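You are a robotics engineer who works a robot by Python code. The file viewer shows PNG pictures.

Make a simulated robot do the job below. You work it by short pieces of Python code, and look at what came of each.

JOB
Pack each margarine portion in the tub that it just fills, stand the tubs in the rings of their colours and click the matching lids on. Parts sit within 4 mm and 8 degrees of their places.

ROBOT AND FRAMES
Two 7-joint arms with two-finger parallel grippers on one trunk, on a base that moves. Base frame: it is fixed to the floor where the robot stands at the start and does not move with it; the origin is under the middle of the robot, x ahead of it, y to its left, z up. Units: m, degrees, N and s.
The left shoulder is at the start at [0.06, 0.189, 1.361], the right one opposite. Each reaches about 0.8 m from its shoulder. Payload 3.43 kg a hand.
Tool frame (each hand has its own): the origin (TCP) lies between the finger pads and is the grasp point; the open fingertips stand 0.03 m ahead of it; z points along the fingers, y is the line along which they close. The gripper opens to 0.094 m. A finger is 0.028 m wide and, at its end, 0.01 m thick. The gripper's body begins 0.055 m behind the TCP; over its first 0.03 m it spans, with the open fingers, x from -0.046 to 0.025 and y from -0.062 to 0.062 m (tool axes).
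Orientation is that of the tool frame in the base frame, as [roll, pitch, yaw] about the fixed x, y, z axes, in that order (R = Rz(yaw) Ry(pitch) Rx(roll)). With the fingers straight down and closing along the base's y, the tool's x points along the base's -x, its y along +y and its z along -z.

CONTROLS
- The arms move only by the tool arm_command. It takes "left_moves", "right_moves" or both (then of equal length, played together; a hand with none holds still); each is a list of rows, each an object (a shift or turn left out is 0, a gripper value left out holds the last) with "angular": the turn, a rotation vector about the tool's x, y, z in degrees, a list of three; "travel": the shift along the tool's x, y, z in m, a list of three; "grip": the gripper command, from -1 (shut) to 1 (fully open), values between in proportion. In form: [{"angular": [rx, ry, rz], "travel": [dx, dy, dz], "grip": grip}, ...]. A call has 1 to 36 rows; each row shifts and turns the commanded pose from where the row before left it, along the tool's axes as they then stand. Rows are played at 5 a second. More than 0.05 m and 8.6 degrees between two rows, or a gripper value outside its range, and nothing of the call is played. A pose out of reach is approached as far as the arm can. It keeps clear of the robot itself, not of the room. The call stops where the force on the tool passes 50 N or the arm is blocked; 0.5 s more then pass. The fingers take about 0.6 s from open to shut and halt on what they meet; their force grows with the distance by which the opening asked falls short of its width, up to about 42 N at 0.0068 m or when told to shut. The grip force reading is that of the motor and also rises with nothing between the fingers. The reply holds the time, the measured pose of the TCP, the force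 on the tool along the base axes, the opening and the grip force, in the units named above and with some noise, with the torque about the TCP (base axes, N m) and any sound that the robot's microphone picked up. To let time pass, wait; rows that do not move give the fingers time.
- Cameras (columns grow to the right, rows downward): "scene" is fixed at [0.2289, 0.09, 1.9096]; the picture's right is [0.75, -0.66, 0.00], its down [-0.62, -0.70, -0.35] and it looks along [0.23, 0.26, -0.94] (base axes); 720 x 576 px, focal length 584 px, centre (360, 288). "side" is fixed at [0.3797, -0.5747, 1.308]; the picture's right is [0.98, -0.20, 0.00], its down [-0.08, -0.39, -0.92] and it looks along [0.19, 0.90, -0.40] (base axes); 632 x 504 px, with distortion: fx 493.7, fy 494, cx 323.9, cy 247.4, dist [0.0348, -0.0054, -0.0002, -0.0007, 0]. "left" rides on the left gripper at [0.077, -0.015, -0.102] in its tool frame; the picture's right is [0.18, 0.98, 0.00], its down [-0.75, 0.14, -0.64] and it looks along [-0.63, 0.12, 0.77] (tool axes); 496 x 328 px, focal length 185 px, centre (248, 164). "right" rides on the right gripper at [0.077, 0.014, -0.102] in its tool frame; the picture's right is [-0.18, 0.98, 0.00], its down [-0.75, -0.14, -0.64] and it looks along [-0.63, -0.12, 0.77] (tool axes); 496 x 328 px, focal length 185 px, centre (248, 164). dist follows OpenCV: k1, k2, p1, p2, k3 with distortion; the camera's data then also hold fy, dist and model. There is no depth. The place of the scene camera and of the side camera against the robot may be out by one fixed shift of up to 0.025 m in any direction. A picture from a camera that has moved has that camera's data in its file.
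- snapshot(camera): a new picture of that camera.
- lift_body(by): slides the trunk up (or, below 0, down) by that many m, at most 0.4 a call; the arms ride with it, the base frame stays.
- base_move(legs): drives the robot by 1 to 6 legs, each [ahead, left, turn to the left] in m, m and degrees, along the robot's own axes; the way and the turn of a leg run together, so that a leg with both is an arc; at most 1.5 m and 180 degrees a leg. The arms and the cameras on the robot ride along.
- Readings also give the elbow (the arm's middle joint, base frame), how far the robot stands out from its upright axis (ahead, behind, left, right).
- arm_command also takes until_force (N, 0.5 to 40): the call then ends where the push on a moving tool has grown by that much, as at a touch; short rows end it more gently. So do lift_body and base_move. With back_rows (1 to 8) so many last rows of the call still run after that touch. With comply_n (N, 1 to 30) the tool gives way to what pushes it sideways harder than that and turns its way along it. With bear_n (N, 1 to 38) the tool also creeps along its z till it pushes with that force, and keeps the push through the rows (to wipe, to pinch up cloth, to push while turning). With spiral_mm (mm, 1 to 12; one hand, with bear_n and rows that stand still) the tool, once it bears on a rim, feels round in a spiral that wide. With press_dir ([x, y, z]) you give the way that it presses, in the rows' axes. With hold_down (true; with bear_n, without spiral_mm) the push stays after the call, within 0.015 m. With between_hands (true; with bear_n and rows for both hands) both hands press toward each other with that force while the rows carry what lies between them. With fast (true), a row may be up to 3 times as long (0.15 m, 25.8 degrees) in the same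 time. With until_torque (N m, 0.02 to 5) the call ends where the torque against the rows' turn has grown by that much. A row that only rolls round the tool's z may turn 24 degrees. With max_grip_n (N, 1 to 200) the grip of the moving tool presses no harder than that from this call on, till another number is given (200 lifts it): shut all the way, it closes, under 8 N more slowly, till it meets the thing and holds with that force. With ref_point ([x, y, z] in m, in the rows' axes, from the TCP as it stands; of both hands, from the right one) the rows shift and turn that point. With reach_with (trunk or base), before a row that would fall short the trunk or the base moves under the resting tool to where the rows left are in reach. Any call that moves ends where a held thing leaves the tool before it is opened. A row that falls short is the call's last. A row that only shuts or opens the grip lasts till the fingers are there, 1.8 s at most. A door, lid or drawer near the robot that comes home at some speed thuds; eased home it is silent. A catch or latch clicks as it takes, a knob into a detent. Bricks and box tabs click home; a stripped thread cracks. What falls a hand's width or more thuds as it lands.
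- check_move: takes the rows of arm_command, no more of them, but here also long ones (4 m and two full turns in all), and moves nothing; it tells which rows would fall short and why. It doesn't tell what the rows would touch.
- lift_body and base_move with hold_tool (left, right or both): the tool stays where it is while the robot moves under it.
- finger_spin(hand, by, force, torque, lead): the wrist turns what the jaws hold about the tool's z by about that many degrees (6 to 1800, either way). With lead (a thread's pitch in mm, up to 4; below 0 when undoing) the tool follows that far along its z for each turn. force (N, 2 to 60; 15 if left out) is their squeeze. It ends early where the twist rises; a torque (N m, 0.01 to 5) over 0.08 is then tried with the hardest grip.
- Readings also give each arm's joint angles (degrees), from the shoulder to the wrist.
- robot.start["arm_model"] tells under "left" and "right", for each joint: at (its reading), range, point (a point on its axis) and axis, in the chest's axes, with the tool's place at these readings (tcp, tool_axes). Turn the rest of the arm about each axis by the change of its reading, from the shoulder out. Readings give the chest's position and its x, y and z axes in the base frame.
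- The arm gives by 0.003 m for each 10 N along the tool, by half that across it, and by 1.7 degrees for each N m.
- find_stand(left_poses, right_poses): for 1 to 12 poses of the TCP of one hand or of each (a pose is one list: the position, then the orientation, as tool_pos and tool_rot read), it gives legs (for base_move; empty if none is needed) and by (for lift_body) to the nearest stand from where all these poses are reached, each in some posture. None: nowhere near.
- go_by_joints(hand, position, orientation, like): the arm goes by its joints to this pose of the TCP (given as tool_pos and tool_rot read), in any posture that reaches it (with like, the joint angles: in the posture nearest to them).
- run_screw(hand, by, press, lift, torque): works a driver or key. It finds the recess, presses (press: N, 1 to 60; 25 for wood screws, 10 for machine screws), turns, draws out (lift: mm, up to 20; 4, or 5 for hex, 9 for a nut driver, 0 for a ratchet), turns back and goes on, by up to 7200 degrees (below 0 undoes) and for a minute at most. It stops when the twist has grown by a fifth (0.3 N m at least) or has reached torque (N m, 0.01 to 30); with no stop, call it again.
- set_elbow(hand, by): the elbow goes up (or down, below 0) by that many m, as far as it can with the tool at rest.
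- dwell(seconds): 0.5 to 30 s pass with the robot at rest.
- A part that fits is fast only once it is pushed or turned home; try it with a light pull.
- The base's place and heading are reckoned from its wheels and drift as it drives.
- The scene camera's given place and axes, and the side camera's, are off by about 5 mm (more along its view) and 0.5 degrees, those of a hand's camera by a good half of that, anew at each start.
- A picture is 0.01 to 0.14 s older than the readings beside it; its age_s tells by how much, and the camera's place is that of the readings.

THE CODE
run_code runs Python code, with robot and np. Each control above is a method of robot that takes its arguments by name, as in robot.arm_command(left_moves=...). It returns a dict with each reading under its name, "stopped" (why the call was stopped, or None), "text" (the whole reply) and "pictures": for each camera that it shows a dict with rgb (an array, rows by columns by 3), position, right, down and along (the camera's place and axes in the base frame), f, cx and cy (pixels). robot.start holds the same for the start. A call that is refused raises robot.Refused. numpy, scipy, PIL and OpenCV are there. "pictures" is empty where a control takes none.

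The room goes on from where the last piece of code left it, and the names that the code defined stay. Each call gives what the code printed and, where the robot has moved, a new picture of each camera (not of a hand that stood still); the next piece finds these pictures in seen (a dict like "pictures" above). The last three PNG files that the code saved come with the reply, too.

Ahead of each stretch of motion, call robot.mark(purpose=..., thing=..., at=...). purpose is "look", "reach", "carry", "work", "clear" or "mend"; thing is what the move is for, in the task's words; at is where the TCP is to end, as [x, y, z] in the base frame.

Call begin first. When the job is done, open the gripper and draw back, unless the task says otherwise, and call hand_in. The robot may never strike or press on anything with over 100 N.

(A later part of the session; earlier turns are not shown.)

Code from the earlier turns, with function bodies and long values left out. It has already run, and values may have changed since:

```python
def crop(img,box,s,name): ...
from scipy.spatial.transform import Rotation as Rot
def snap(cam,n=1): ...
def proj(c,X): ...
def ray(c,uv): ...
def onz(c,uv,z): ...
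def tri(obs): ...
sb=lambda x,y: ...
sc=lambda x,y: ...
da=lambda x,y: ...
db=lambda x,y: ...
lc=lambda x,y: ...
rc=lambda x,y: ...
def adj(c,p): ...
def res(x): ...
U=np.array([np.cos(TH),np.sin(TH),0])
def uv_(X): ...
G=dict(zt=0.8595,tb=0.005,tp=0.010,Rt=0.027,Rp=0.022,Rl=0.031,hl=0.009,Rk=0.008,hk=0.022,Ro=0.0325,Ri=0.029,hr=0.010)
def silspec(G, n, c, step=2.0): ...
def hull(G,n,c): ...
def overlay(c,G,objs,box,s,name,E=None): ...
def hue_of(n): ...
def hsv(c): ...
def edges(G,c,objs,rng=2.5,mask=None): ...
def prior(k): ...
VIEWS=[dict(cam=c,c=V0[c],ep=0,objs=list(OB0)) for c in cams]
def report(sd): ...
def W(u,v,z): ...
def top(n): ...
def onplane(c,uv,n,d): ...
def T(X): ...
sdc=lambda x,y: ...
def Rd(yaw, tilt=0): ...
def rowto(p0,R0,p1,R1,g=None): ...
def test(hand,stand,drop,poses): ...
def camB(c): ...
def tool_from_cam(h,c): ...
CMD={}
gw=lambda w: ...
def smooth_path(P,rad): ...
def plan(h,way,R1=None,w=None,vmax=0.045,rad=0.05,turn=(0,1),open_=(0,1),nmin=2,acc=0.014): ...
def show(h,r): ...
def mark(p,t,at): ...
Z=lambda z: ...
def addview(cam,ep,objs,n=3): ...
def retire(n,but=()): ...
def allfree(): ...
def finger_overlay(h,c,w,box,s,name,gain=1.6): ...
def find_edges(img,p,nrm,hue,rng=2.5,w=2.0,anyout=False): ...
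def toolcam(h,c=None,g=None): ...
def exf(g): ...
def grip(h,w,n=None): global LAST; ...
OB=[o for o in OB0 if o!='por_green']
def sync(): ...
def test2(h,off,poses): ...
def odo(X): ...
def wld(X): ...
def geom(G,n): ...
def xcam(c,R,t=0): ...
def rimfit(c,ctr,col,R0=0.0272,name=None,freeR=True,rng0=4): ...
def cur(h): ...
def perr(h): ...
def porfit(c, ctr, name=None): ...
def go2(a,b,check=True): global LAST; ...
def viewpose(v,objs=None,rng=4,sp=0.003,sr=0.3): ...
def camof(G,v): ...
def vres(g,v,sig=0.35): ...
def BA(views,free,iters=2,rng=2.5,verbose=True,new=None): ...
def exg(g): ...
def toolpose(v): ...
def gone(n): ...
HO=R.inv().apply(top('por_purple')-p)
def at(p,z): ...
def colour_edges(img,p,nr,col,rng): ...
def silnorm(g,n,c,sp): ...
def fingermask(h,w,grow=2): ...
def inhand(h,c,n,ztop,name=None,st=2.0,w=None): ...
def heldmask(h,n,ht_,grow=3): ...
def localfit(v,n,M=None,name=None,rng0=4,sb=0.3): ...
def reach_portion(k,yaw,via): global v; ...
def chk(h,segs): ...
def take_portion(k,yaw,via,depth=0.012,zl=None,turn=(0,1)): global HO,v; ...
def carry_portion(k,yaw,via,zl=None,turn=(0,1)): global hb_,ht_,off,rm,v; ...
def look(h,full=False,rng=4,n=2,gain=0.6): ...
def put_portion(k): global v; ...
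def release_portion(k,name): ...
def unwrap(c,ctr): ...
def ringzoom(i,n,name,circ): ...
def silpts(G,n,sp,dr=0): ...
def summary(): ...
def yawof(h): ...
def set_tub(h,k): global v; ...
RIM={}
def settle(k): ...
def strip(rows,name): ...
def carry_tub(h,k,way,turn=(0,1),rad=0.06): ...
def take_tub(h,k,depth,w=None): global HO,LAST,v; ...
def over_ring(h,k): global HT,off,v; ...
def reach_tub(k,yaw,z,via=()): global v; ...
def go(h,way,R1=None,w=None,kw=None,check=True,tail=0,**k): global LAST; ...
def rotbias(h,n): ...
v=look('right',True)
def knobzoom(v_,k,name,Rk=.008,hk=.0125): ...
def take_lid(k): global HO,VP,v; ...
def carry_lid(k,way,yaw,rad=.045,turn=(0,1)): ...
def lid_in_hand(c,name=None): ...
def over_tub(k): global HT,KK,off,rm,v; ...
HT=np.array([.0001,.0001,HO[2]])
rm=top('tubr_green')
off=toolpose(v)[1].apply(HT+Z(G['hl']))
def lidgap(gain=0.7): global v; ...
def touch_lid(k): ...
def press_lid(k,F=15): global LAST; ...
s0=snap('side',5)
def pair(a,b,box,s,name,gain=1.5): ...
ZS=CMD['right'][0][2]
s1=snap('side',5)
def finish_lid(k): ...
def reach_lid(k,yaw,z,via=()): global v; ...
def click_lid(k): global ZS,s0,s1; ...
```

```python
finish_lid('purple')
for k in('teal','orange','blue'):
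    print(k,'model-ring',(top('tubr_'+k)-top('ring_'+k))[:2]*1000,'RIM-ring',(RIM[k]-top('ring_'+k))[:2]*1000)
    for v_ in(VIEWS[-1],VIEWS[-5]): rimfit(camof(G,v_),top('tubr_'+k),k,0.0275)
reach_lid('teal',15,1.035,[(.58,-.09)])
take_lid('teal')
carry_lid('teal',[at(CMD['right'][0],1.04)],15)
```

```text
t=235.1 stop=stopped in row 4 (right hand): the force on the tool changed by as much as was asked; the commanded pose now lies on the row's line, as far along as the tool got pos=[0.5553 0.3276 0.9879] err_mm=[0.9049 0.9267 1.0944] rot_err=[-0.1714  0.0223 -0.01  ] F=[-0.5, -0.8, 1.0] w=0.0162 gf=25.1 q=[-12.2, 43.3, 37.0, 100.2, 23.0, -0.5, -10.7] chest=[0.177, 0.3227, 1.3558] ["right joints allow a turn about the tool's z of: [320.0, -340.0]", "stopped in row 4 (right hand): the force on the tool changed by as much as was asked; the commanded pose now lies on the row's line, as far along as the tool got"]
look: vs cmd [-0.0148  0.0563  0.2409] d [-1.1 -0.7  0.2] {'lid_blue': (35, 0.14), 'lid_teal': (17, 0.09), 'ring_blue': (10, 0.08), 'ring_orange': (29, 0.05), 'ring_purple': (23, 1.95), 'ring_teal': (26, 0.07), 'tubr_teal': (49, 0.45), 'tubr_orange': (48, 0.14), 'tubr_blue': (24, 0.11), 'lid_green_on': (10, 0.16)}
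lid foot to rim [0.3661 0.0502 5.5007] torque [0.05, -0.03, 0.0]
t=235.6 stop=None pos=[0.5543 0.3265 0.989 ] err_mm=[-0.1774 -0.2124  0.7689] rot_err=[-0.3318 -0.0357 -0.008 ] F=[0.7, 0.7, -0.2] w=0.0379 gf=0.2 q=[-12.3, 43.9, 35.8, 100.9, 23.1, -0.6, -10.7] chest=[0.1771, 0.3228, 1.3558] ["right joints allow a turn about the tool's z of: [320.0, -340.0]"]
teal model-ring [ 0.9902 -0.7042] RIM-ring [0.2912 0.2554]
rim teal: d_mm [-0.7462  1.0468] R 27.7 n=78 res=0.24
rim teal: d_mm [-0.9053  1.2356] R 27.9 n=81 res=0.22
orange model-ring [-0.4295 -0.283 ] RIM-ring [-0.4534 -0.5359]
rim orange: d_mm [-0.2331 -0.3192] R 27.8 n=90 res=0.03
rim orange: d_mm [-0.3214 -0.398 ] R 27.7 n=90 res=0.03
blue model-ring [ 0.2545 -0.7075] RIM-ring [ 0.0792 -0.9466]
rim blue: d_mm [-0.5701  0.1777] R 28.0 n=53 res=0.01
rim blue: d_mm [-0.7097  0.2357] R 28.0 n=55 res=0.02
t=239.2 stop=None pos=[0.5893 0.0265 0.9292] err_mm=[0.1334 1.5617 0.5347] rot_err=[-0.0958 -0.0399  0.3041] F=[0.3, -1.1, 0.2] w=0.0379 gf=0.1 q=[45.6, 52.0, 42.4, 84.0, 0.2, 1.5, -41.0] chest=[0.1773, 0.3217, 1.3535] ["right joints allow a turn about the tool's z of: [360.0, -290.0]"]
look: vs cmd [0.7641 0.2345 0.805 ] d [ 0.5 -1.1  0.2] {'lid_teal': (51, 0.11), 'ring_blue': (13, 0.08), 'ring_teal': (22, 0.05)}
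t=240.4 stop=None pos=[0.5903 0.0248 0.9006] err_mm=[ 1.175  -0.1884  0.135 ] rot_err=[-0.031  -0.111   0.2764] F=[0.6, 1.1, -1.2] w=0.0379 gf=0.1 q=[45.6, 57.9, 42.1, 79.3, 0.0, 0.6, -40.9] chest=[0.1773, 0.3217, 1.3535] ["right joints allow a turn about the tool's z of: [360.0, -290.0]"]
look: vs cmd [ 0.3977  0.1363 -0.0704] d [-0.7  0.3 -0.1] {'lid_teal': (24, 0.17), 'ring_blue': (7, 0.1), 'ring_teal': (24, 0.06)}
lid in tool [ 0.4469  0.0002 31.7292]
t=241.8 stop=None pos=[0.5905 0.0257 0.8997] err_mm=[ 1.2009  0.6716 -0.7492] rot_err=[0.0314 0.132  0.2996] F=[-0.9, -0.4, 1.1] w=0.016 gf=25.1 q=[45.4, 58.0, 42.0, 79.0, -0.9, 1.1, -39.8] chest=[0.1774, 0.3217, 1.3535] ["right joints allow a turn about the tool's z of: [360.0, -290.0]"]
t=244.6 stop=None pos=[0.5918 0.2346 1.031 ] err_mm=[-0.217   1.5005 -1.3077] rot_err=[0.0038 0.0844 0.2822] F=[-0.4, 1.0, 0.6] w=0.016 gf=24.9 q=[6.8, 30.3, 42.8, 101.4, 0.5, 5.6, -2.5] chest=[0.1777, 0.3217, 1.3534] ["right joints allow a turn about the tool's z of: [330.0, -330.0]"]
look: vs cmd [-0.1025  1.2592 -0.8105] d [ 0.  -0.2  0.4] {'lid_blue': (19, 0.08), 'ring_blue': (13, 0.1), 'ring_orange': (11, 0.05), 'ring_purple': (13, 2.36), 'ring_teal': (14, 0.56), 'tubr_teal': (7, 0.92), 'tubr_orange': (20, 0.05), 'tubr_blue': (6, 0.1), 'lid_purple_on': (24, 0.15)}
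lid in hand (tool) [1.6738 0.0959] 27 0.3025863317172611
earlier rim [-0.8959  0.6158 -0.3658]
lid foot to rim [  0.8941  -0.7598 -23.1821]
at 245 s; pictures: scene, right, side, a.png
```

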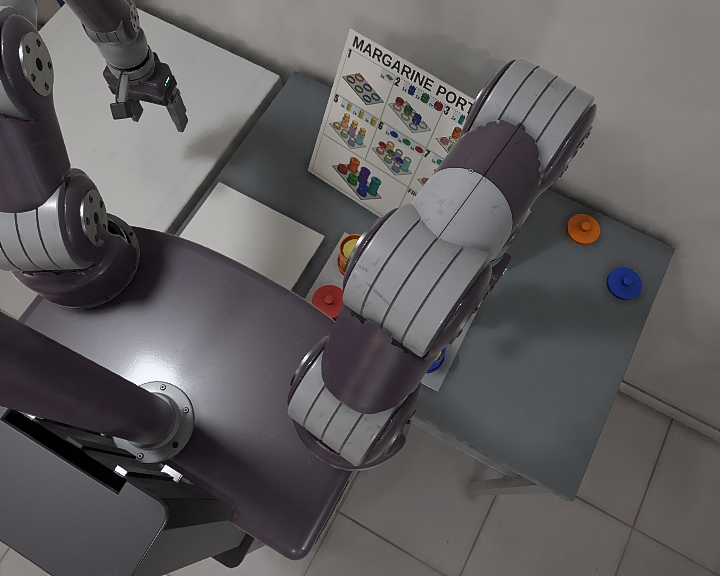

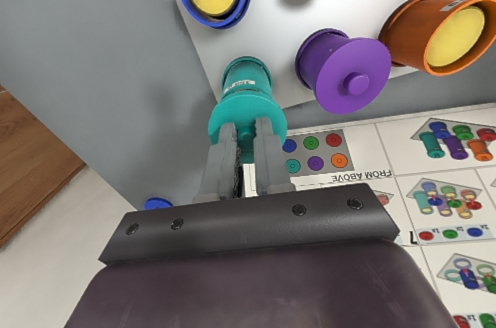

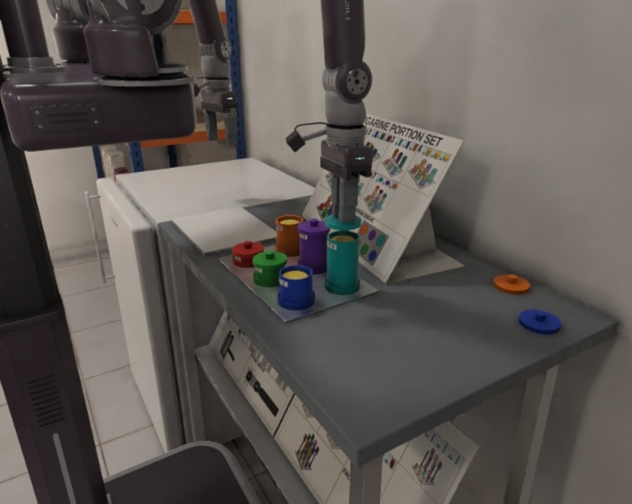

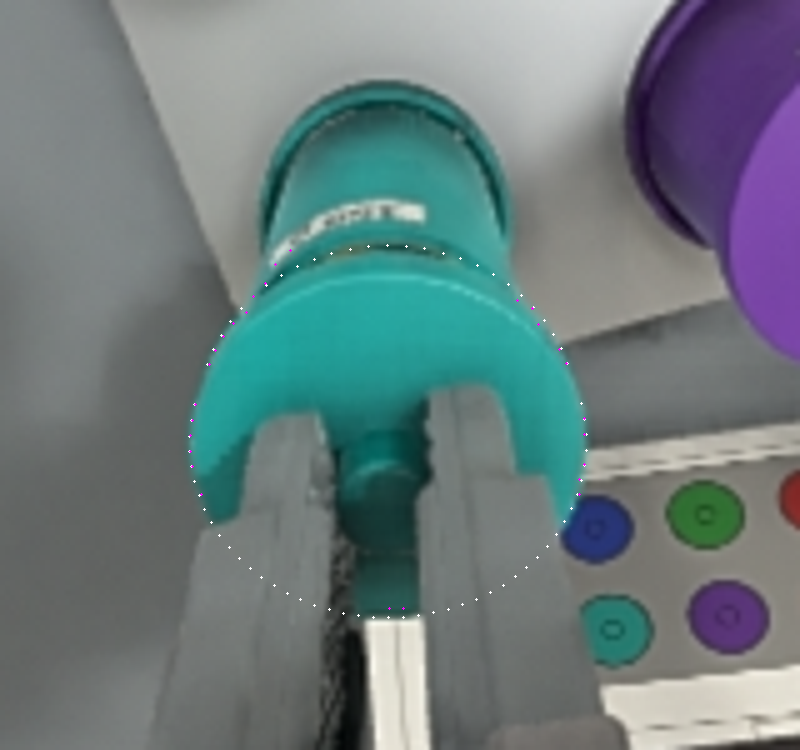

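```python
rm[:2]=RIM['teal'][:2]+[.0003,-.0001]
click_lid('teal')
rb=np.array(LAST['robot x, y, heading']);print(rb,uv_(wld([rb[0],rb[1],0])))
def test3(stand,poses,h='right'):
    uc,vc,ph=stand;Rb=Rot.from_euler('z',20+ph,degrees=True);o=W(uc,vc,0);Rn=Rot.from_euler('z',rb[2],degrees=True)
    p,R,_=CMD[h];rows=[]
    for q,Rq in poses:
        q=Rn.apply(Rb.inv().apply(q-o))+[rb[0],rb[1],0];Rq=Rn*Rb.inv()*Rq;rows.append(rowto(p,R,q,Rq));p,R=q,Rq
    return robot.check_move(**{h+'_moves':rows})['text'][:150]
lo,lb,tb_,to=top('lid_orange'),top('lid_blue'),top('tubr_blue'),top('tubr_orange');print(T(lo),T(lb))
for st2 in [(0.275,0.06,15),(0.275,0.04,20),(0.30,0.06,10),(0.275,0.10,20)]:
  for yb in(30,70):
    print(st2,yb,test3(st2,[(lo+Z(.12),Rd(20)),(lo+Z(.03),Rd(20)),(lo+Z(.17),Rd(20)),(to+Z(.1),Rd(40)),(to+Z(.025),Rd(40)),(lb+Z(.12),Rd(20)),(lb+Z(.03),Rd(20)),(tb_+Z(.085),Rd(yb)),(tb_+Z(.025),Rd(yb)),(tb_+Z(.12),Rd(yb))]))
```

```text
t=246.1 stop=None pos=[0.5935 0.2345 1.0143] err_mm=[0.9735 0.6815 2.0135] rot_err=[-0.0794  0.2031  0.3104] F=[-0.6, 0.6, -0.8] w=0.016 gf=24.9 q=[6.9, 33.9, 43.6, 98.8, 0.5, 3.9, -2.7] chest=[0.1777, 0.3218, 1.3534] ["right joints allow a turn about the tool's z of: [330.0, -330.0]"]
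look: vs cmd [0.3272 0.6336 0.147 ] d [-0.6  0.  -1.8] {'lid_blue': (9, 0.12), 'ring_blue': (17, 0.15), 'ring_orange': (11, 0.07), 'ring_teal': (9, 0.71), 'tubr_orange': (16, 0.11), 'tubr_blue': (7, 0.09), 'lid_purple_on': (23, 0.49)}
lid foot to rim [-0.1992 -0.5452 -4.1511] torque [-0.02, -0.02, 0.01]
t=248.2 stop=stopped in row 7 (right hand): the force on the tool changed by as much as was asked; the commanded pose now lies on the row's line, as far along as the tool got pos=[0.5925 0.2328 1.0024] err_mm=[-0.0042 -1.065   6.1277] rot_err=[-0.032   0.1965  0.2146] F=[-0.3, -0.8, 3.0] w=0.016 gf=25.4 q=[6.9, 35.7, 44.1, 97.2, 1.2, 3.1, -3.3] chest=[0.1774, 0.3218, 1.3534] ["right joints allow a turn about the tool's z of: [330.0, -330.0]", 'heard: snap', "stopped in row 7 (right hand): the force on the tool changed by as much as was asked; the commanded pose now lies on the row's line, as far along as the tool got"]
look: vs cmd [ 0.2555 -0.0967 -0.3846] d [ 0.2  0.7 -0.8] {'ring_blue': (17, 0.13), 'ring_orange': (11, 0.15), 'ring_purple': (7, 2.03), 'ring_teal': (17, 1.38), 'tubr_orange': (16, 0.12), 'tubr_blue': (8, 0.09), 'lid_purple_on': (29, 0.17)}
lid foot to rim [-0.1597  0.0364  6.6683] torque [-0.01, 0.02, 0.0]
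t=249.2 stop=None pos=[0.593 0.235 1.006] err_mm=[ 0.4113  1.1635 -1.569 ] rot_err=[0.0206 0.1768 0.3861] F=[-0.9, 0.5, -2.3] w=0.016 gf=25.0 q=[7.0, 34.8, 44.0, 97.9, 0.7, 3.4, -2.9] chest=[0.1778, 0.3217, 1.3535] ["right joints allow a turn about the tool's z of: [330.0, -330.0]"]
look: vs cmd [ 0.5863 -0.061  -1.5677] d [ 0.2 -1.   0. ] {'ring_blue': (17, 0.09), 'ring_orange': (10, 0.15), 'ring_purple': (6, 2.24), 'ring_teal': (14, 1.06), 'tubr_orange': (15, 0.2), 'tubr_blue': (7, 0.15), 'lid_purple_on': (23, 0.19)}
lid foot to rim [-0.4851  0.0716  2.3355] torque [-0.02, 0.0, 0.01]
[ 0.1761  0.3181 20.    ] [0.2775 0.2444]
[ 0.9193 -0.1386  0.8687] [ 0.8503 -0.2505  0.8687]
(0.275, 0.06, 15) 30 right hand would fall short: row 10 (row 10: the arm would meet the robot's body; short by 0.009 m and 0.0 degrees; the last pose is in reach with the
(0.275, 0.06, 15) 70 right hand would fall short: row 10 (row 10: the arm would meet the robot's body; short by 0.007 m and 0.0 degrees; the last pose is in reach with the
(0.275, 0.04, 20) 30 right hand would fall short: row 10 (row 10: the arm would meet the robot's body; short by 0.009 m and 0.0 degrees; the last pose is in reach with the
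(0.275, 0.04, 20) 70 right hand would fall short: row 10 (row 10: the arm would meet the robot's body; short by 0.012 m and 0.0 degrees; the last pose is in reach with the
(0.3, 0.06, 10) 30 right hand would fall short: row 10 (row 10: the arm would meet the robot's body; short by 0.012 m and 0.0 degrees; the last pose is in reach with the
(0.3, 0.06, 10) 70 right hand would fall short: row 10 (row 10: the arm would meet the robot's body; short by 0.012 m and 0.0 degrees; the last pose is in reach with the
(0.275, 0.1, 20) 30 right hand would fall short: row 10 (row 10: the arm would meet the robot's body; short by 0.01 m and 0.0 degrees; the last pose is in reach with the 
(0.275, 0.1, 20) 70 right hand would fall short: row 10 (row 10: the arm would meet the robot's body; short by 0.01 m and 0.0 degrees; the last pose is in reach with the
at 249 s; pictures: scene, right, side, b.png
```

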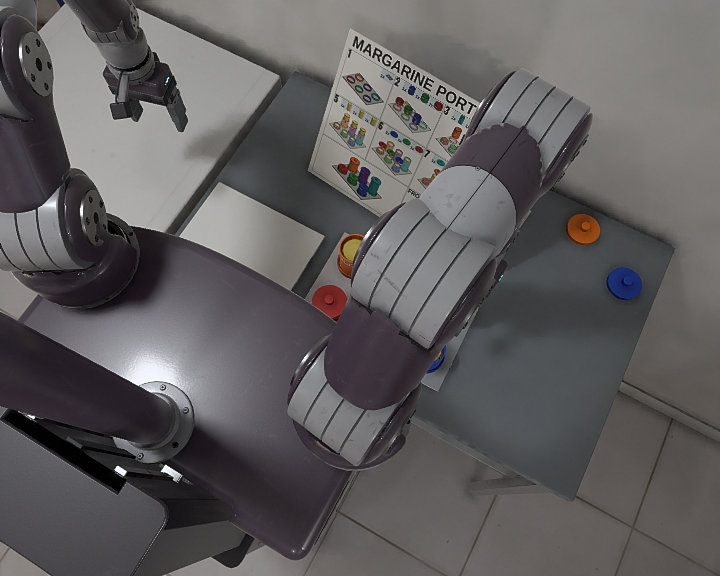

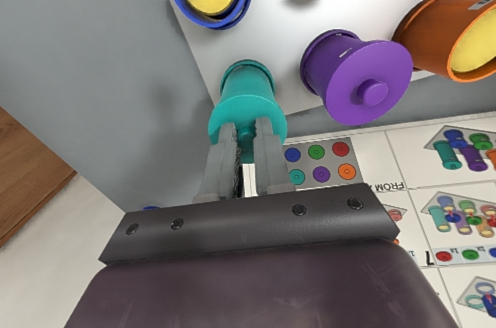

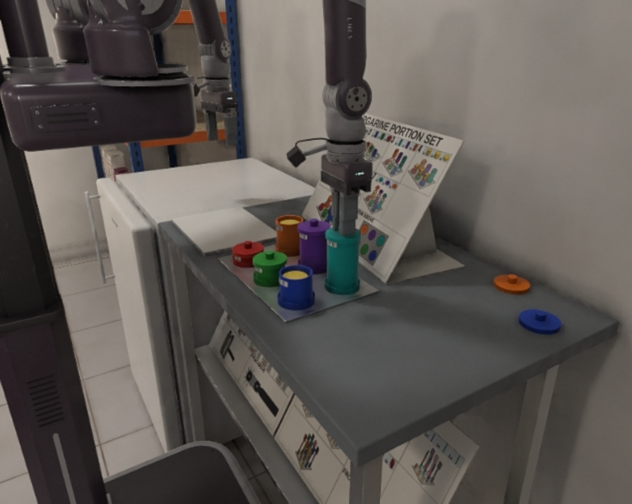

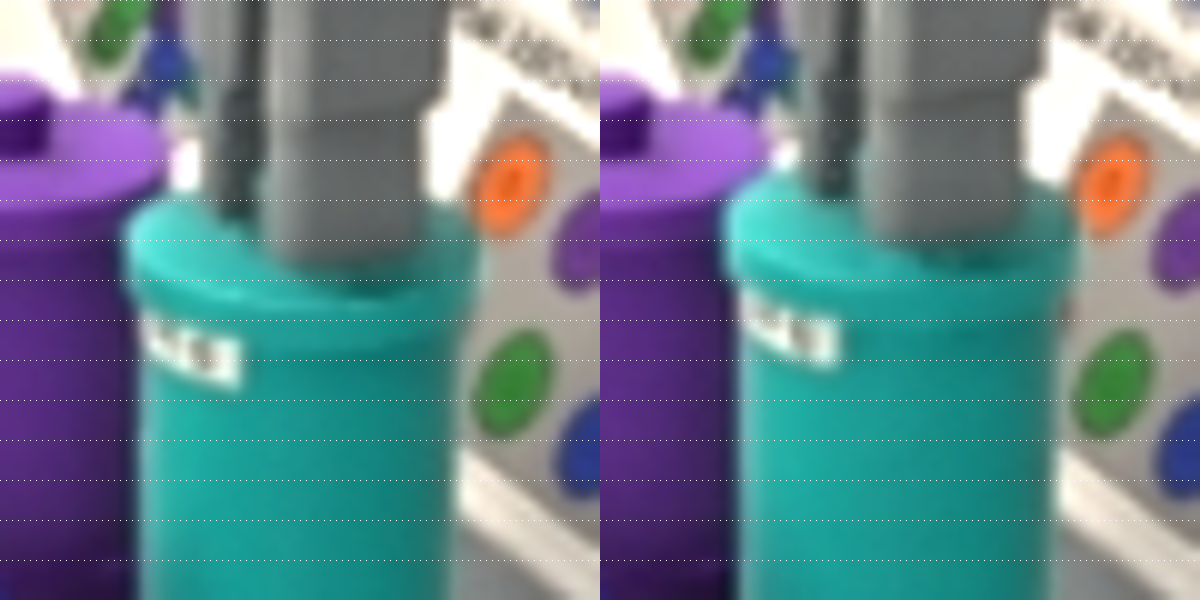

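```python
finish_lid('teal')
go('right',[at(CMD['right'][0],1.06)])
mark('reach','orange lid',odo(lo)+Z(.032))
r=robot.base_move(legs=[[-0.037,-0.1925,20.0]]);rb=np.array(r['robot x, y, heading']);print(r['stopped'],rb)
sync()
for j in 'xyt': G['e3_'+j]=G['e2_'+j]
EP=3
v1=addview('right',3,OB);v2=addview('left',3,OB)
BA([v1,v2],['e3_x','e3_y','e3_t'],1,rng=9);BA([v1,v2],['e3_x','e3_y','e3_t'],3,rng=6);print([G['e3_'+j] for j in 'xyt'],v1['d'],v2['d'],uv_(wld([rb[0],rb[1],0])))
overlay(camof(G,v1),G,OB,(0,0,496,260),3,'a.png',v1['E']);overlay(camof(G,v2),G,OB,(0,0,496,260),3,'b.png',v2['E'])
```

```text
t=250.5 stop=stopped in row 3 (right hand): the force on the tool changed by as much as was asked; the commanded pose now lies on the row's line, as far along as the tool got pos=[0.592  0.2342 1.0026] err_mm=[0.0476 0.5269 2.4504] rot_err=[-0.1276  0.2241  0.361 ] F=[0.8, 0.4, -0.2] w=0.016 gf=25.4 q=[7.0, 35.6, 44.2, 97.4, 0.7, 2.9, -2.9] chest=[0.1777, 0.3218, 1.3534] ["right joints allow a turn about the tool's z of: [330.0, -330.0]", "stopped in row 3 (right hand): the force on the tool changed by as much as was asked; the commanded pose now lies on the row's line, as far along as the tool got"]
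look: vs cmd [ 0.2251  0.046  -0.3831] d [ 0.2 -0.4 -0.9] {'ring_blue': (17, 0.05), 'ring_orange': (11, 0.27), 'ring_purple': (6, 2.3), 'ring_teal': (13, 0.31), 'tubr_teal': (5, 1.53), 'tubr_orange': (14, 0.16), 'tubr_blue': (7, 0.15), 'lid_purple_on': (26, 0.31)}
lid foot to rim [0.529  0.1826 6.589 ] torque [-0.02, 0.02, 0.0]
t=251.7 stop=None pos=[0.5916 0.2336 1.0022] err_mm=[-0.5101 -0.0905  0.4674] rot_err=[-0.1726  0.298   0.368 ] F=[-0.1, -0.5, -0.7] w=0.0381 gf=0.0 q=[7.0, 35.6, 44.3, 97.4, 0.2, 2.9, -2.5] chest=[0.1777, 0.3219, 1.3535] ["right joints allow a turn about the tool's z of: [330.0, -330.0]"]
t=252.9 stop=None pos=[0.5913 0.2325 1.0591] err_mm=[-0.8371 -1.217  -0.9112] rot_err=[-0.1091 -0.0732  0.2641] F=[0.7, 0.3, 0.1] w=0.0381 gf=0.1 q=[7.1, 26.7, 41.7, 104.2, -0.2, 7.4, -2.2] chest=[0.1779, 0.3223, 1.3609] ["right joints allow a turn about the tool's z of: [170.0, -170.0]"]
None [ 0.2337  0.1397 40.1   ]
[('r', 128, 0.19), ('l', 0, None)]
[('r', 119, 0.16), ('l', 0, None)]
[0.0010306864918396476, 0.005559353779586645, -0.003341837177830533] [ 0.      0.      0.0001  0.0003  0.0017 -0.0001] [0. 0. 0. 0. 0. 0.] [0.2704 0.0553]
at 255 s; pictures: scene, right, left, side, a.png, b.png
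```

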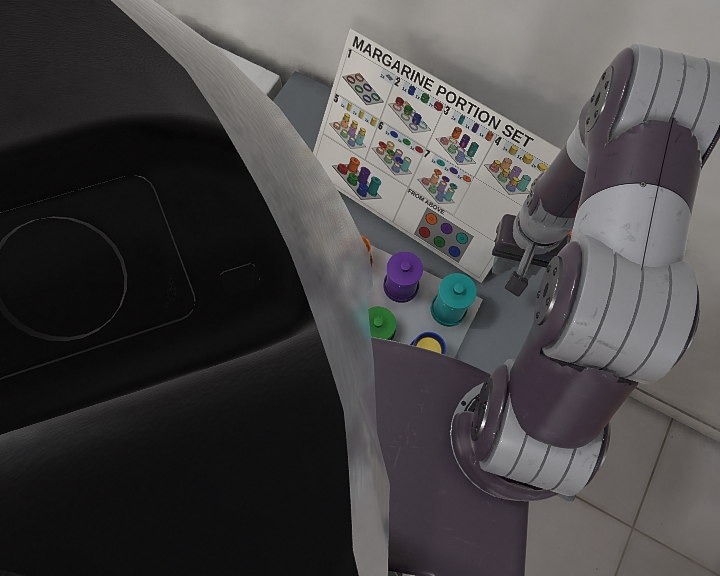

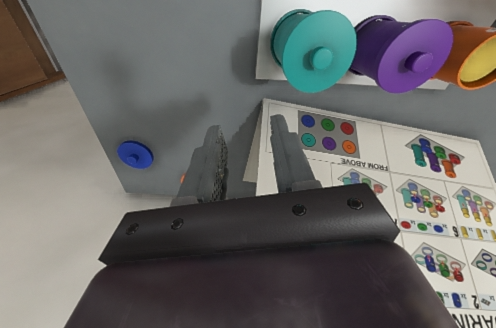

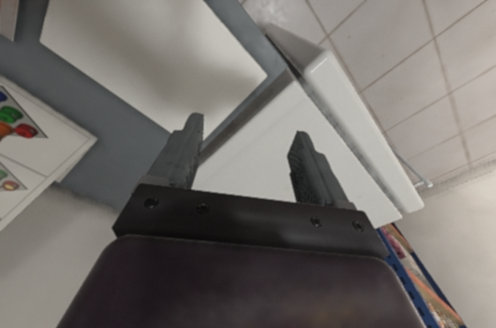

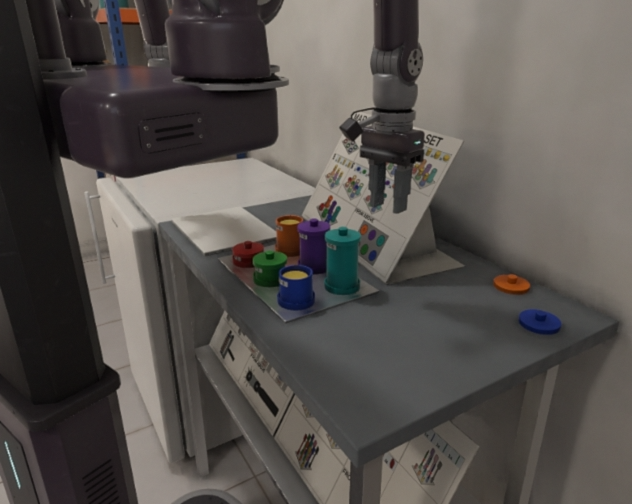

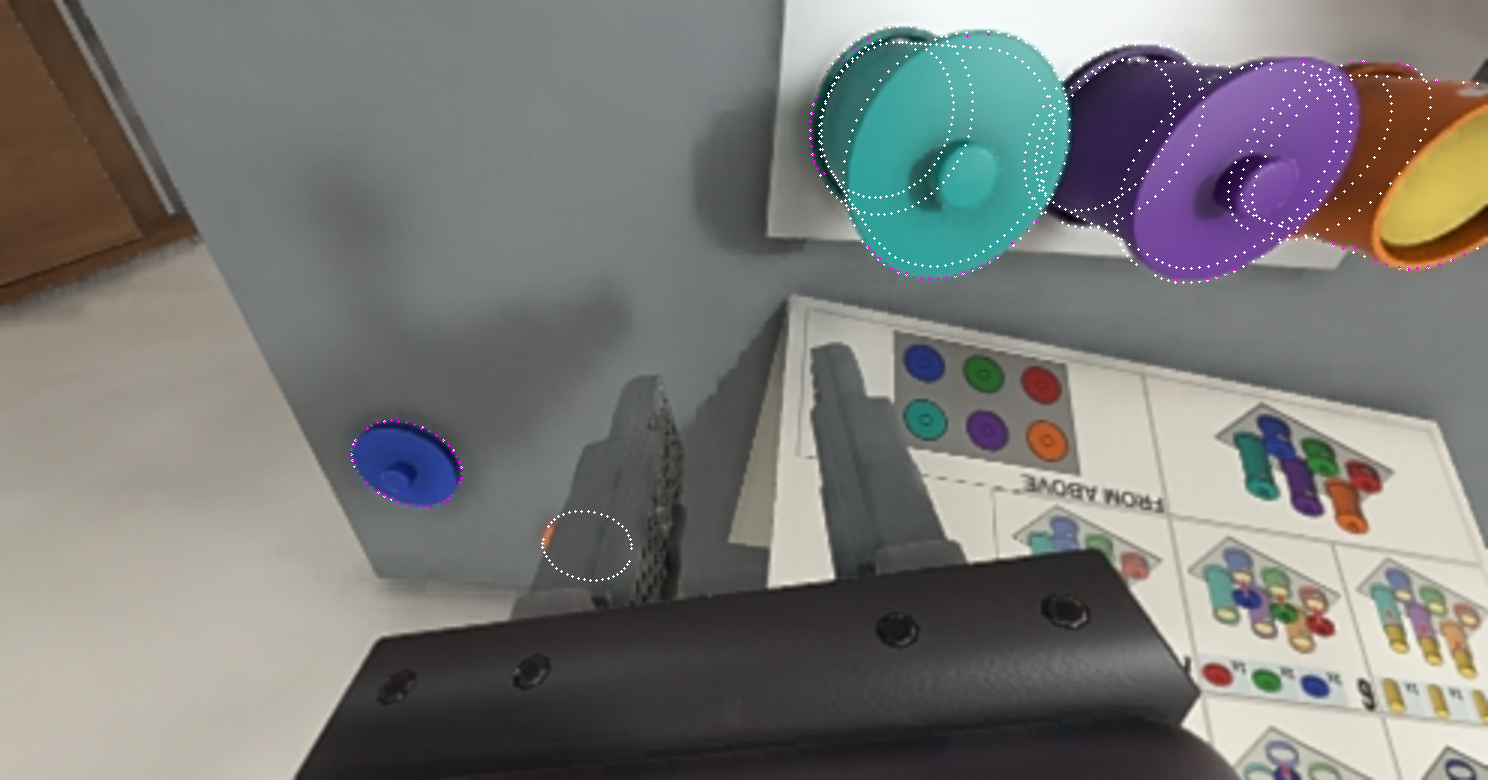

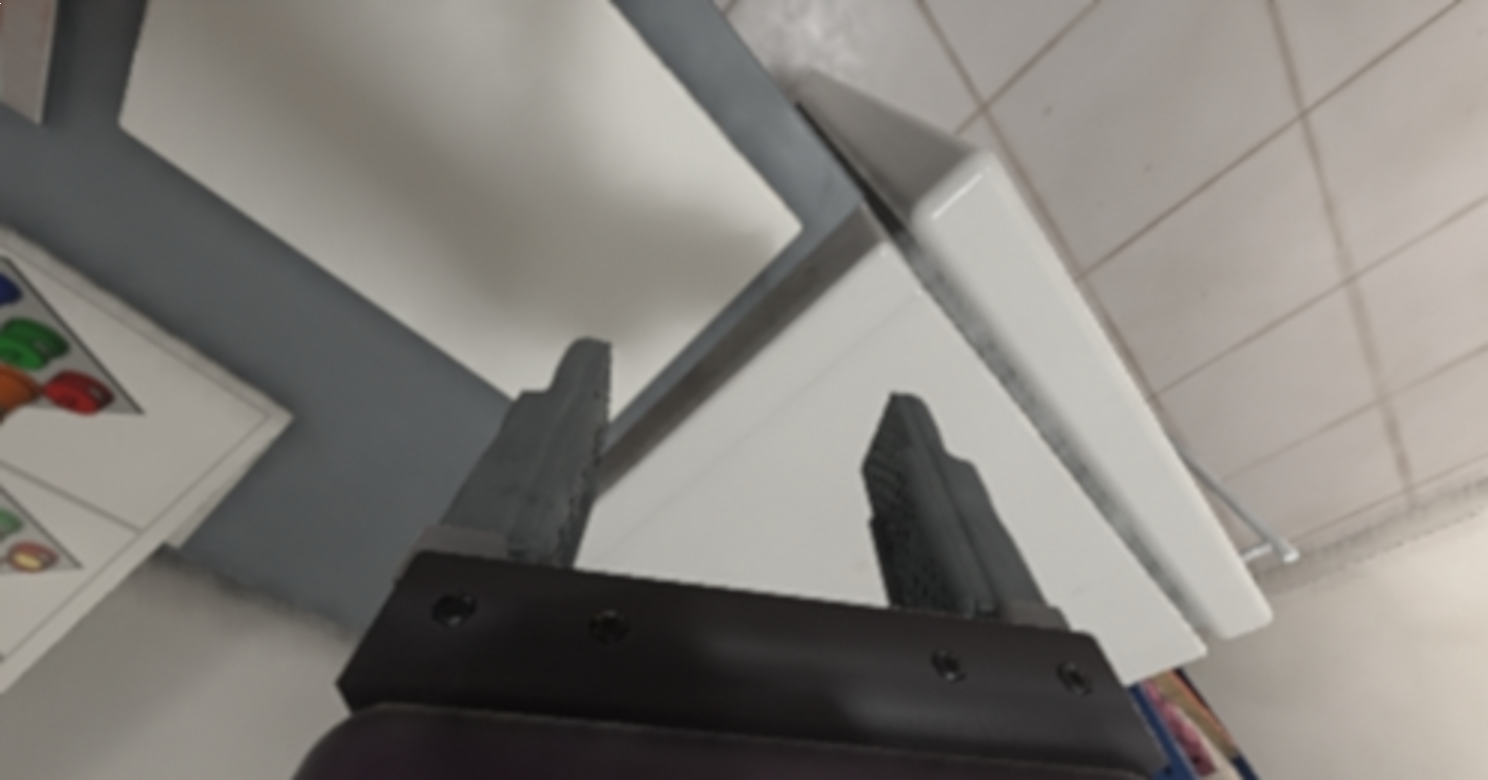

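```python
VIEWS.pop()
tl=odo(top('lid_orange'))
go('right',[odo(W(.77,-.14,1.01)),tl-U*.012+Z(.06)],Rd(20.2),rad=.06,acc=.011)
v=look('right',True,rng=5);summary()
print(chk('right',[([tl+Z(.0318)],None,{})]))
c=camof(G,v);overlay(c,G,OB,(0,0,496,260),3,'a.png',v['E'])
crop(snap('side',3)['rgb'],(420,60,632,330),4,'b.png')
```

```text
t=257.8 stop=None pos=[0.8966 0.1782 0.9289] err_mm=[-1.8077  0.6052  0.2268] rot_err=[0.1246 0.1329 0.0593] F=[0.1, -0.4, 0.3] w=0.0381 gf=0.1 q=[23.7, 85.0, 13.0, 41.6, 0.2, 40.5, -4.2] chest=[0.2402, 0.1416, 1.3598] ["right joints allow a turn about the tool's z of: [170.0, -160.0]"]
look: vs cmd [-1.2341  0.3277  0.3845] d [ 0.5 -0.1  0.1] {'lid_blue': (56, 0.13), 'lid_orange': (42, 0.23)}
{'zt': 859.56, 'tb': 5.03, 'tp': 9.97, 'Rt': 28.98, 'Rp': 22.83, 'Rl': 32.29, 'hl': 9.18, 'Ro': 34.04, 'Ri': 29.41, 'hr': 11.93, 'ht_red': 27.35, 'hp_red': 14.75, 'ht_teal': 102.81, 'hp_teal': 90.33, 'c_right_0': -0.31, 'c_right_1': -0.76, 'c_right_2': 0.6, 'c_right_3': 3.41, 'c_right_4': 2.19, 'c_right_5': 2.47, 'c_right_f': -0.59, 'c_right_e': -0.18, 'fw': 13.94, 'fg': 1.04, 'Ri2': 31.21, 'e3_x': 1.29, 'e3_y': 6.07, 'e3_t': -4.5}
(3, 'every row is in reach')
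at 258 s; pictures: scene, right, side, a.png, b.png
```

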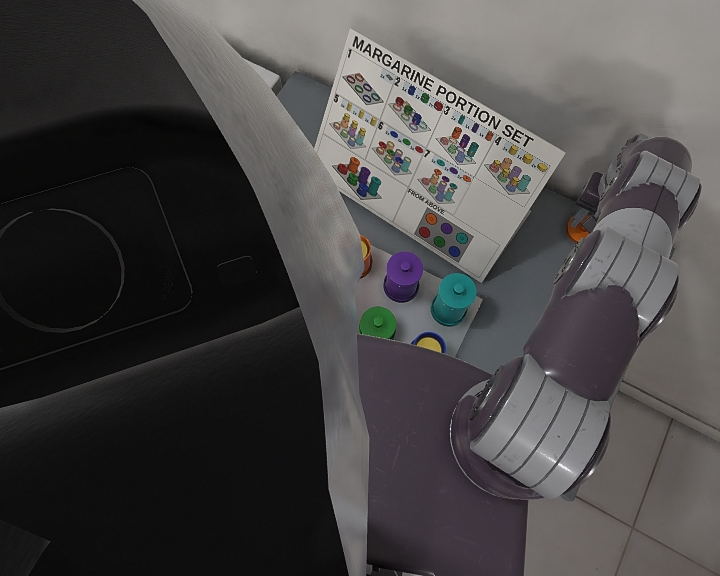

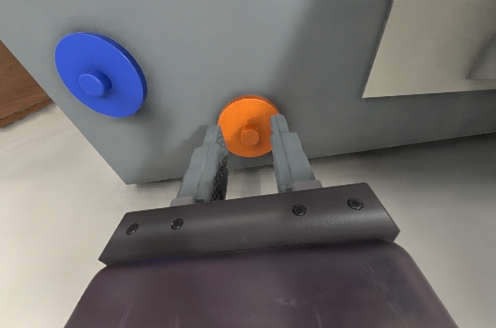

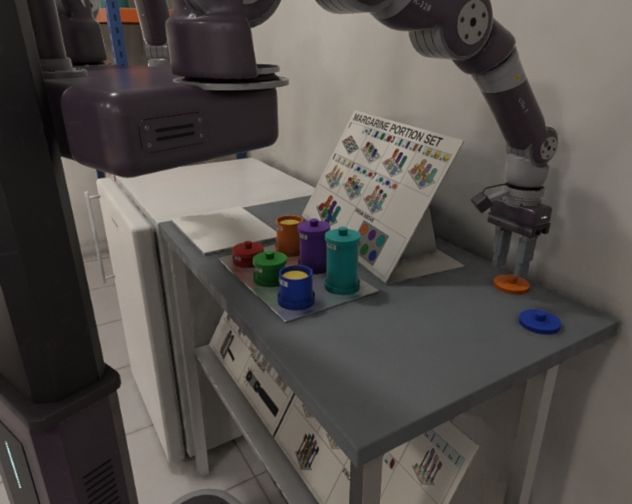

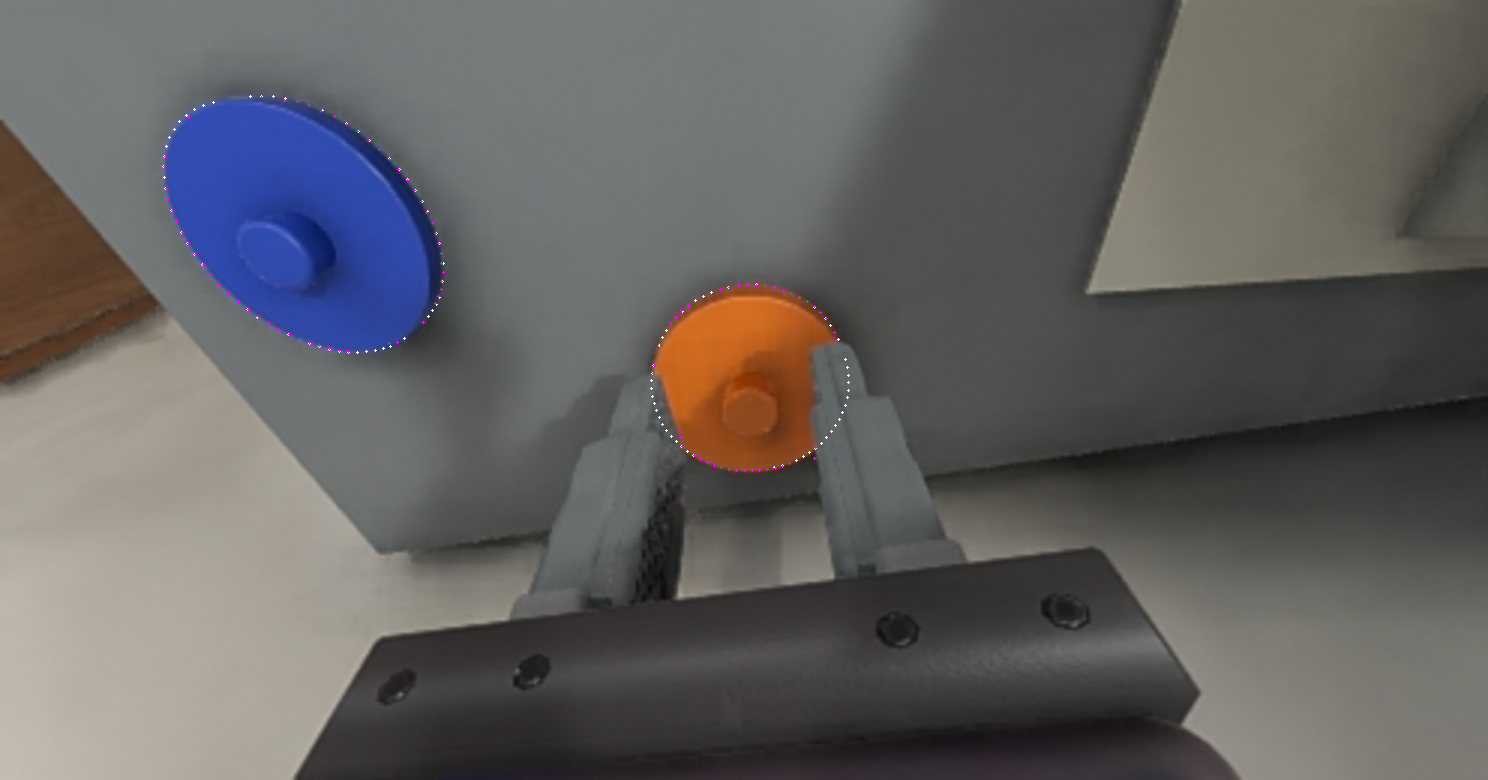

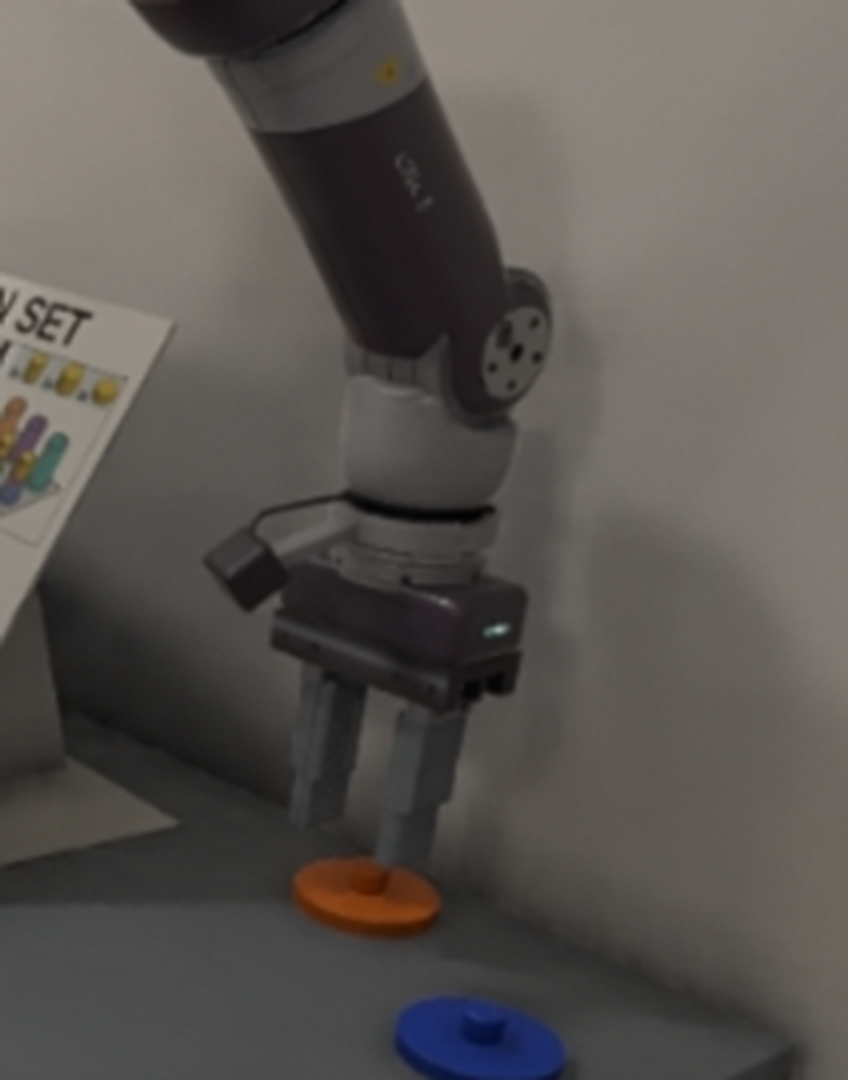

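```python
print(T(onz(c,(1000/3,468/3),G['zt'])))
def take_lid(k,back=0,kw=None):
    global HO,v,VP
    tl=odo(top('lid_'+k))
    go('right',[tl-U*back+Z(.0318)],vmax=0.014,acc=0.006,kw=kw);assert not LAST['stopped']
    VP=v=look('right');p,R=toolpose(v);HO=R.inv().apply(top('lid_'+k)-p);print('lid in tool',HO*1000)
    assert np.abs(HO[:2]).max()<0.005 and any(e['n']=='lid_'+k for e in v['E'])
    grip('right',0,30);assert 0.011<LAST['right_width']<0.018
    global KK;KK=k;ih=lid_in_hand(snap('right',3));gone('lid_'+k)
    if ih is not None and abs(ih[0]-HO[0])<.0015: HO[0]=ih[0]
take_lid('orange',0.002,dict(until_force=4))
carry_lid('orange',[CMD['right'][0]+Z(.07)-U*.02,odo(W(.67,-.10,1.055))],35,rad=.06,turn=(.25,1))
```

```text
[ 0.9748 -0.0501  0.8596]
t=259.6 stop=None pos=[0.9077 0.1833 0.8983] err_mm=[ 0.5186  1.7379 -2.2538] rot_err=[0.002  0.1557 0.0759] F=[0.1, 0.4, 0.2] w=0.0381 gf=0.1 q=[23.5, 98.3, 5.2, 30.1, 0.2, 46.5, -4.0] chest=[0.2402, 0.1414, 1.3598] ["right joints allow a turn about the tool's z of: [170.0, -160.0]"]
look: vs cmd [-0.0602  1.07   -1.2821] d [-0.6 -0.4  1. ] {'lid_blue': (52, 0.15), 'lid_orange': (39, 0.13)}
lid in tool [-1.7754 -1.0138 30.5135]
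t=261.0 stop=None pos=[0.9067 0.1815 0.8991] err_mm=[-0.5316 -0.6432 -0.6478] rot_err=[0.3448 0.0404 0.0396] F=[0.2, 0.0, -0.2] w=0.0162 gf=24.0 q=[23.6, 97.6, 5.8, 30.7, 0.5, 45.7, -4.3] chest=[0.2401, 0.1414, 1.3598] ["right joints allow a turn about the tool's z of: [170.0, -160.0]"]
lid in hand (tool) [-1.671  -0.0637] 38 0.12587900898701834
t=265.2 stop=None pos=[0.5154 0.4229 1.002 ] err_mm=[-0.6646  1.5968  1.3461] rot_err=[ 0.1307  0.0995 -0.211 ] F=[-0.1, 0.6, -0.3] w=0.0162 gf=24.5 q=[-34.0, 49.6, 31.9, 79.8, 0.5, 18.5, 38.8] chest=[0.2385, 0.1418, 1.3594] ["right joints allow a turn about the tool's z of: [130.0, -210.0]"]
look: vs cmd [-0.6723  1.3092  1.2467] d [ 0.  -0.2 -0.1] {'lid_blue': (10, 0.04), 'ring_blue': (6, 0.08), 'ring_orange': (27, 0.07), 'ring_purple': (17, 0.1), 'ring_teal': (20, 0.05), 'tubr_teal': (11, 0.12), 'tubr_orange': (6, 1.69), 'lid_purple_on': (31, 0.35), 'lid_teal_on': (12, 0.19)}
lid in hand (tool) [-1.532  -0.0208] 24 0.21924912017801482
earlier rim [-0.0426 -0.188  -0.6252]
lid foot to rim [ -0.1732  -2.1967 -25.2643]
at 265 s; pictures: scene, right, side, a.png
```

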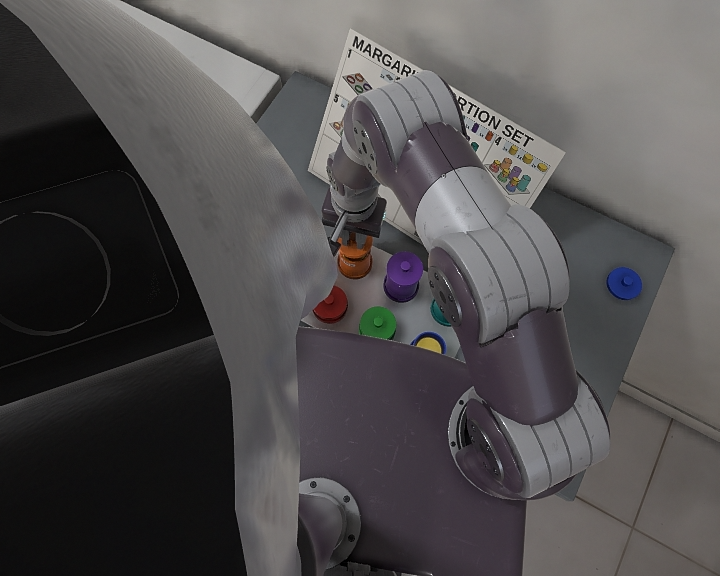

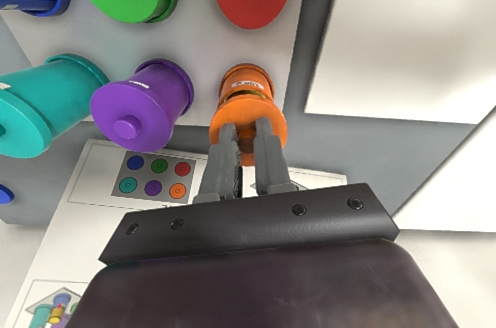

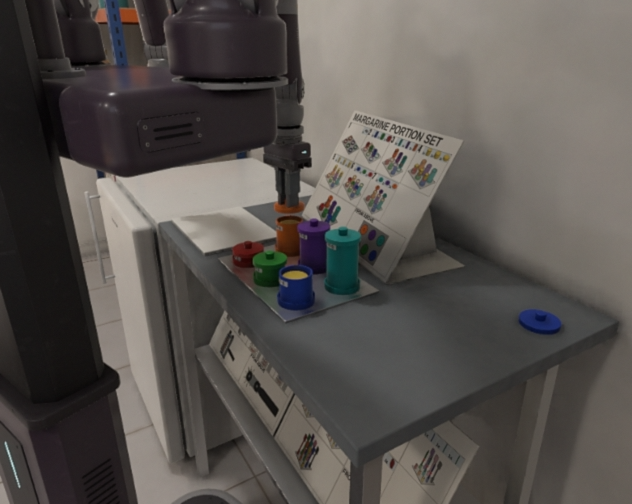

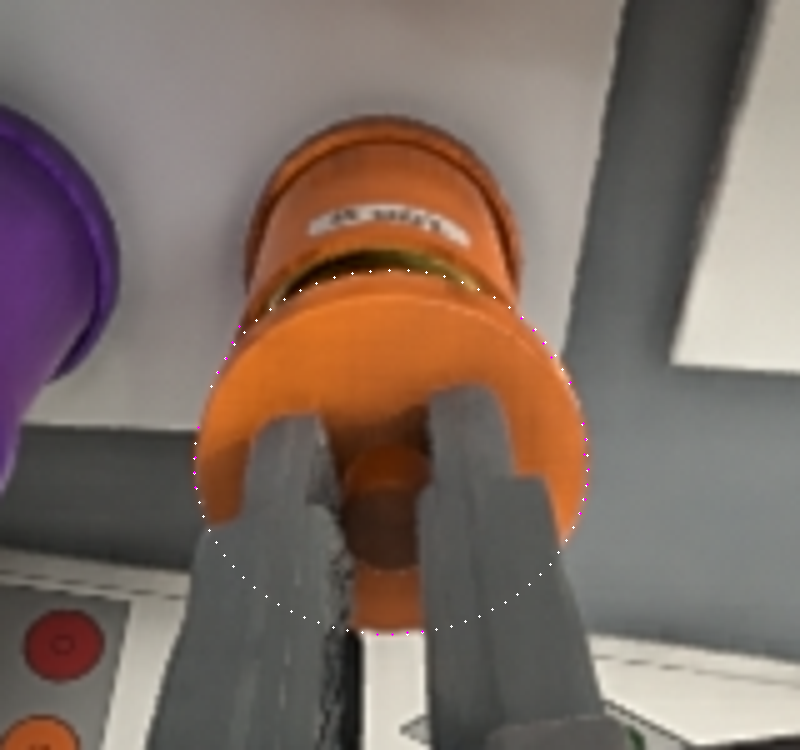

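```python
click_lid('orange')
```

```text
t=266.7 stop=None pos=[0.5155 0.4203 0.9805] err_mm=[ 0.22   -0.1504 -0.215 ] rot_err=[ 0.0933  0.1453 -0.2661] F=[0.5, 0.8, 0.5] w=0.0162 gf=24.6 q=[-34.0, 53.0, 32.3, 77.7, 0.5, 16.9, 38.7] chest=[0.2385, 0.1417, 1.3594] ["right joints allow a turn about the tool's z of: [130.0, -210.0]"]
look: vs cmd [-0.1174 -0.0301  0.174 ] d [-0.3  0.1  0.4] {'ring_blue': (9, 0.13), 'ring_orange': (29, 0.11), 'ring_purple': (21, 0.08), 'ring_teal': (19, 0.06), 'tubr_teal': (8, 0.16), 'lid_purple_on': (25, 0.26), 'lid_teal_on': (9, 0.32)}
lid foot to rim [ 0.1496  0.0527 -4.1724] torque [-0.02, 0.02, -0.01]
t=268.8 stop=stopped in row 7 (right hand): the force on the tool changed by as much as was asked; the commanded pose now lies on the row's line, as far along as the tool got pos=[0.516  0.4209 0.971 ] err_mm=[0.724  0.4451 6.3229] rot_err=[ 0.2163  0.0114 -0.2044] F=[-0.7, 0.5, 0.2] w=0.0162 gf=24.8 q=[-34.0, 54.6, 32.3, 76.4, 0.4, 16.4, 38.8] chest=[0.2386, 0.1418, 1.3593] ["right joints allow a turn about the tool's z of: [130.0, -210.0]", 'heard: snap', "stopped in row 7 (right hand): the force on the tool changed by as much as was asked; the commanded pose now lies on the row's line, as far along as the tool got"]
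look: vs cmd [0.1841 0.3401 0.0859] d [-0.5 -0.1  0.6] {'ring_blue': (5, 0.15), 'ring_orange': (32, 0.09), 'ring_purple': (15, 0.09), 'ring_teal': (20, 0.07), 'tubr_teal': (7, 0.07), 'lid_purple_on': (25, 0.44), 'lid_teal_on': (5, 0.29)}
lid foot to rim [-0.2375 -0.4174  5.1419] torque [0.08, -0.03, -0.02]
t=270.2 stop=None pos=[0.5145 0.4197 0.9771] err_mm=[-0.7359 -0.7782  0.5227] rot_err=[ 0.0544  0.166  -0.233 ] F=[0.1, 0.5, -1.0] w=0.0162 gf=24.4 q=[-34.0, 53.8, 32.3, 77.0, 0.5, 16.8, 38.7] chest=[0.2386, 0.1418, 1.3594] ["right joints allow a turn about the tool's z of: [130.0, -210.0]"]
look: vs cmd [-0.0656  0.0334  0.0319] d [ 0.6  0.6 -0.6] {'ring_blue': (6, 0.16), 'ring_orange': (32, 0.1), 'ring_purple': (13, 0.07), 'ring_teal': (19, 0.05), 'tubr_teal': (8, 0.13), 'lid_purple_on': (23, 0.32), 'lid_teal_on': (6, 0.31)}
lid foot to rim [ 0.0759 -0.0779  0.0529] torque [-0.05, -0.01, 0.01]
at 270 s; pictures: scene, right, side, b.png
```

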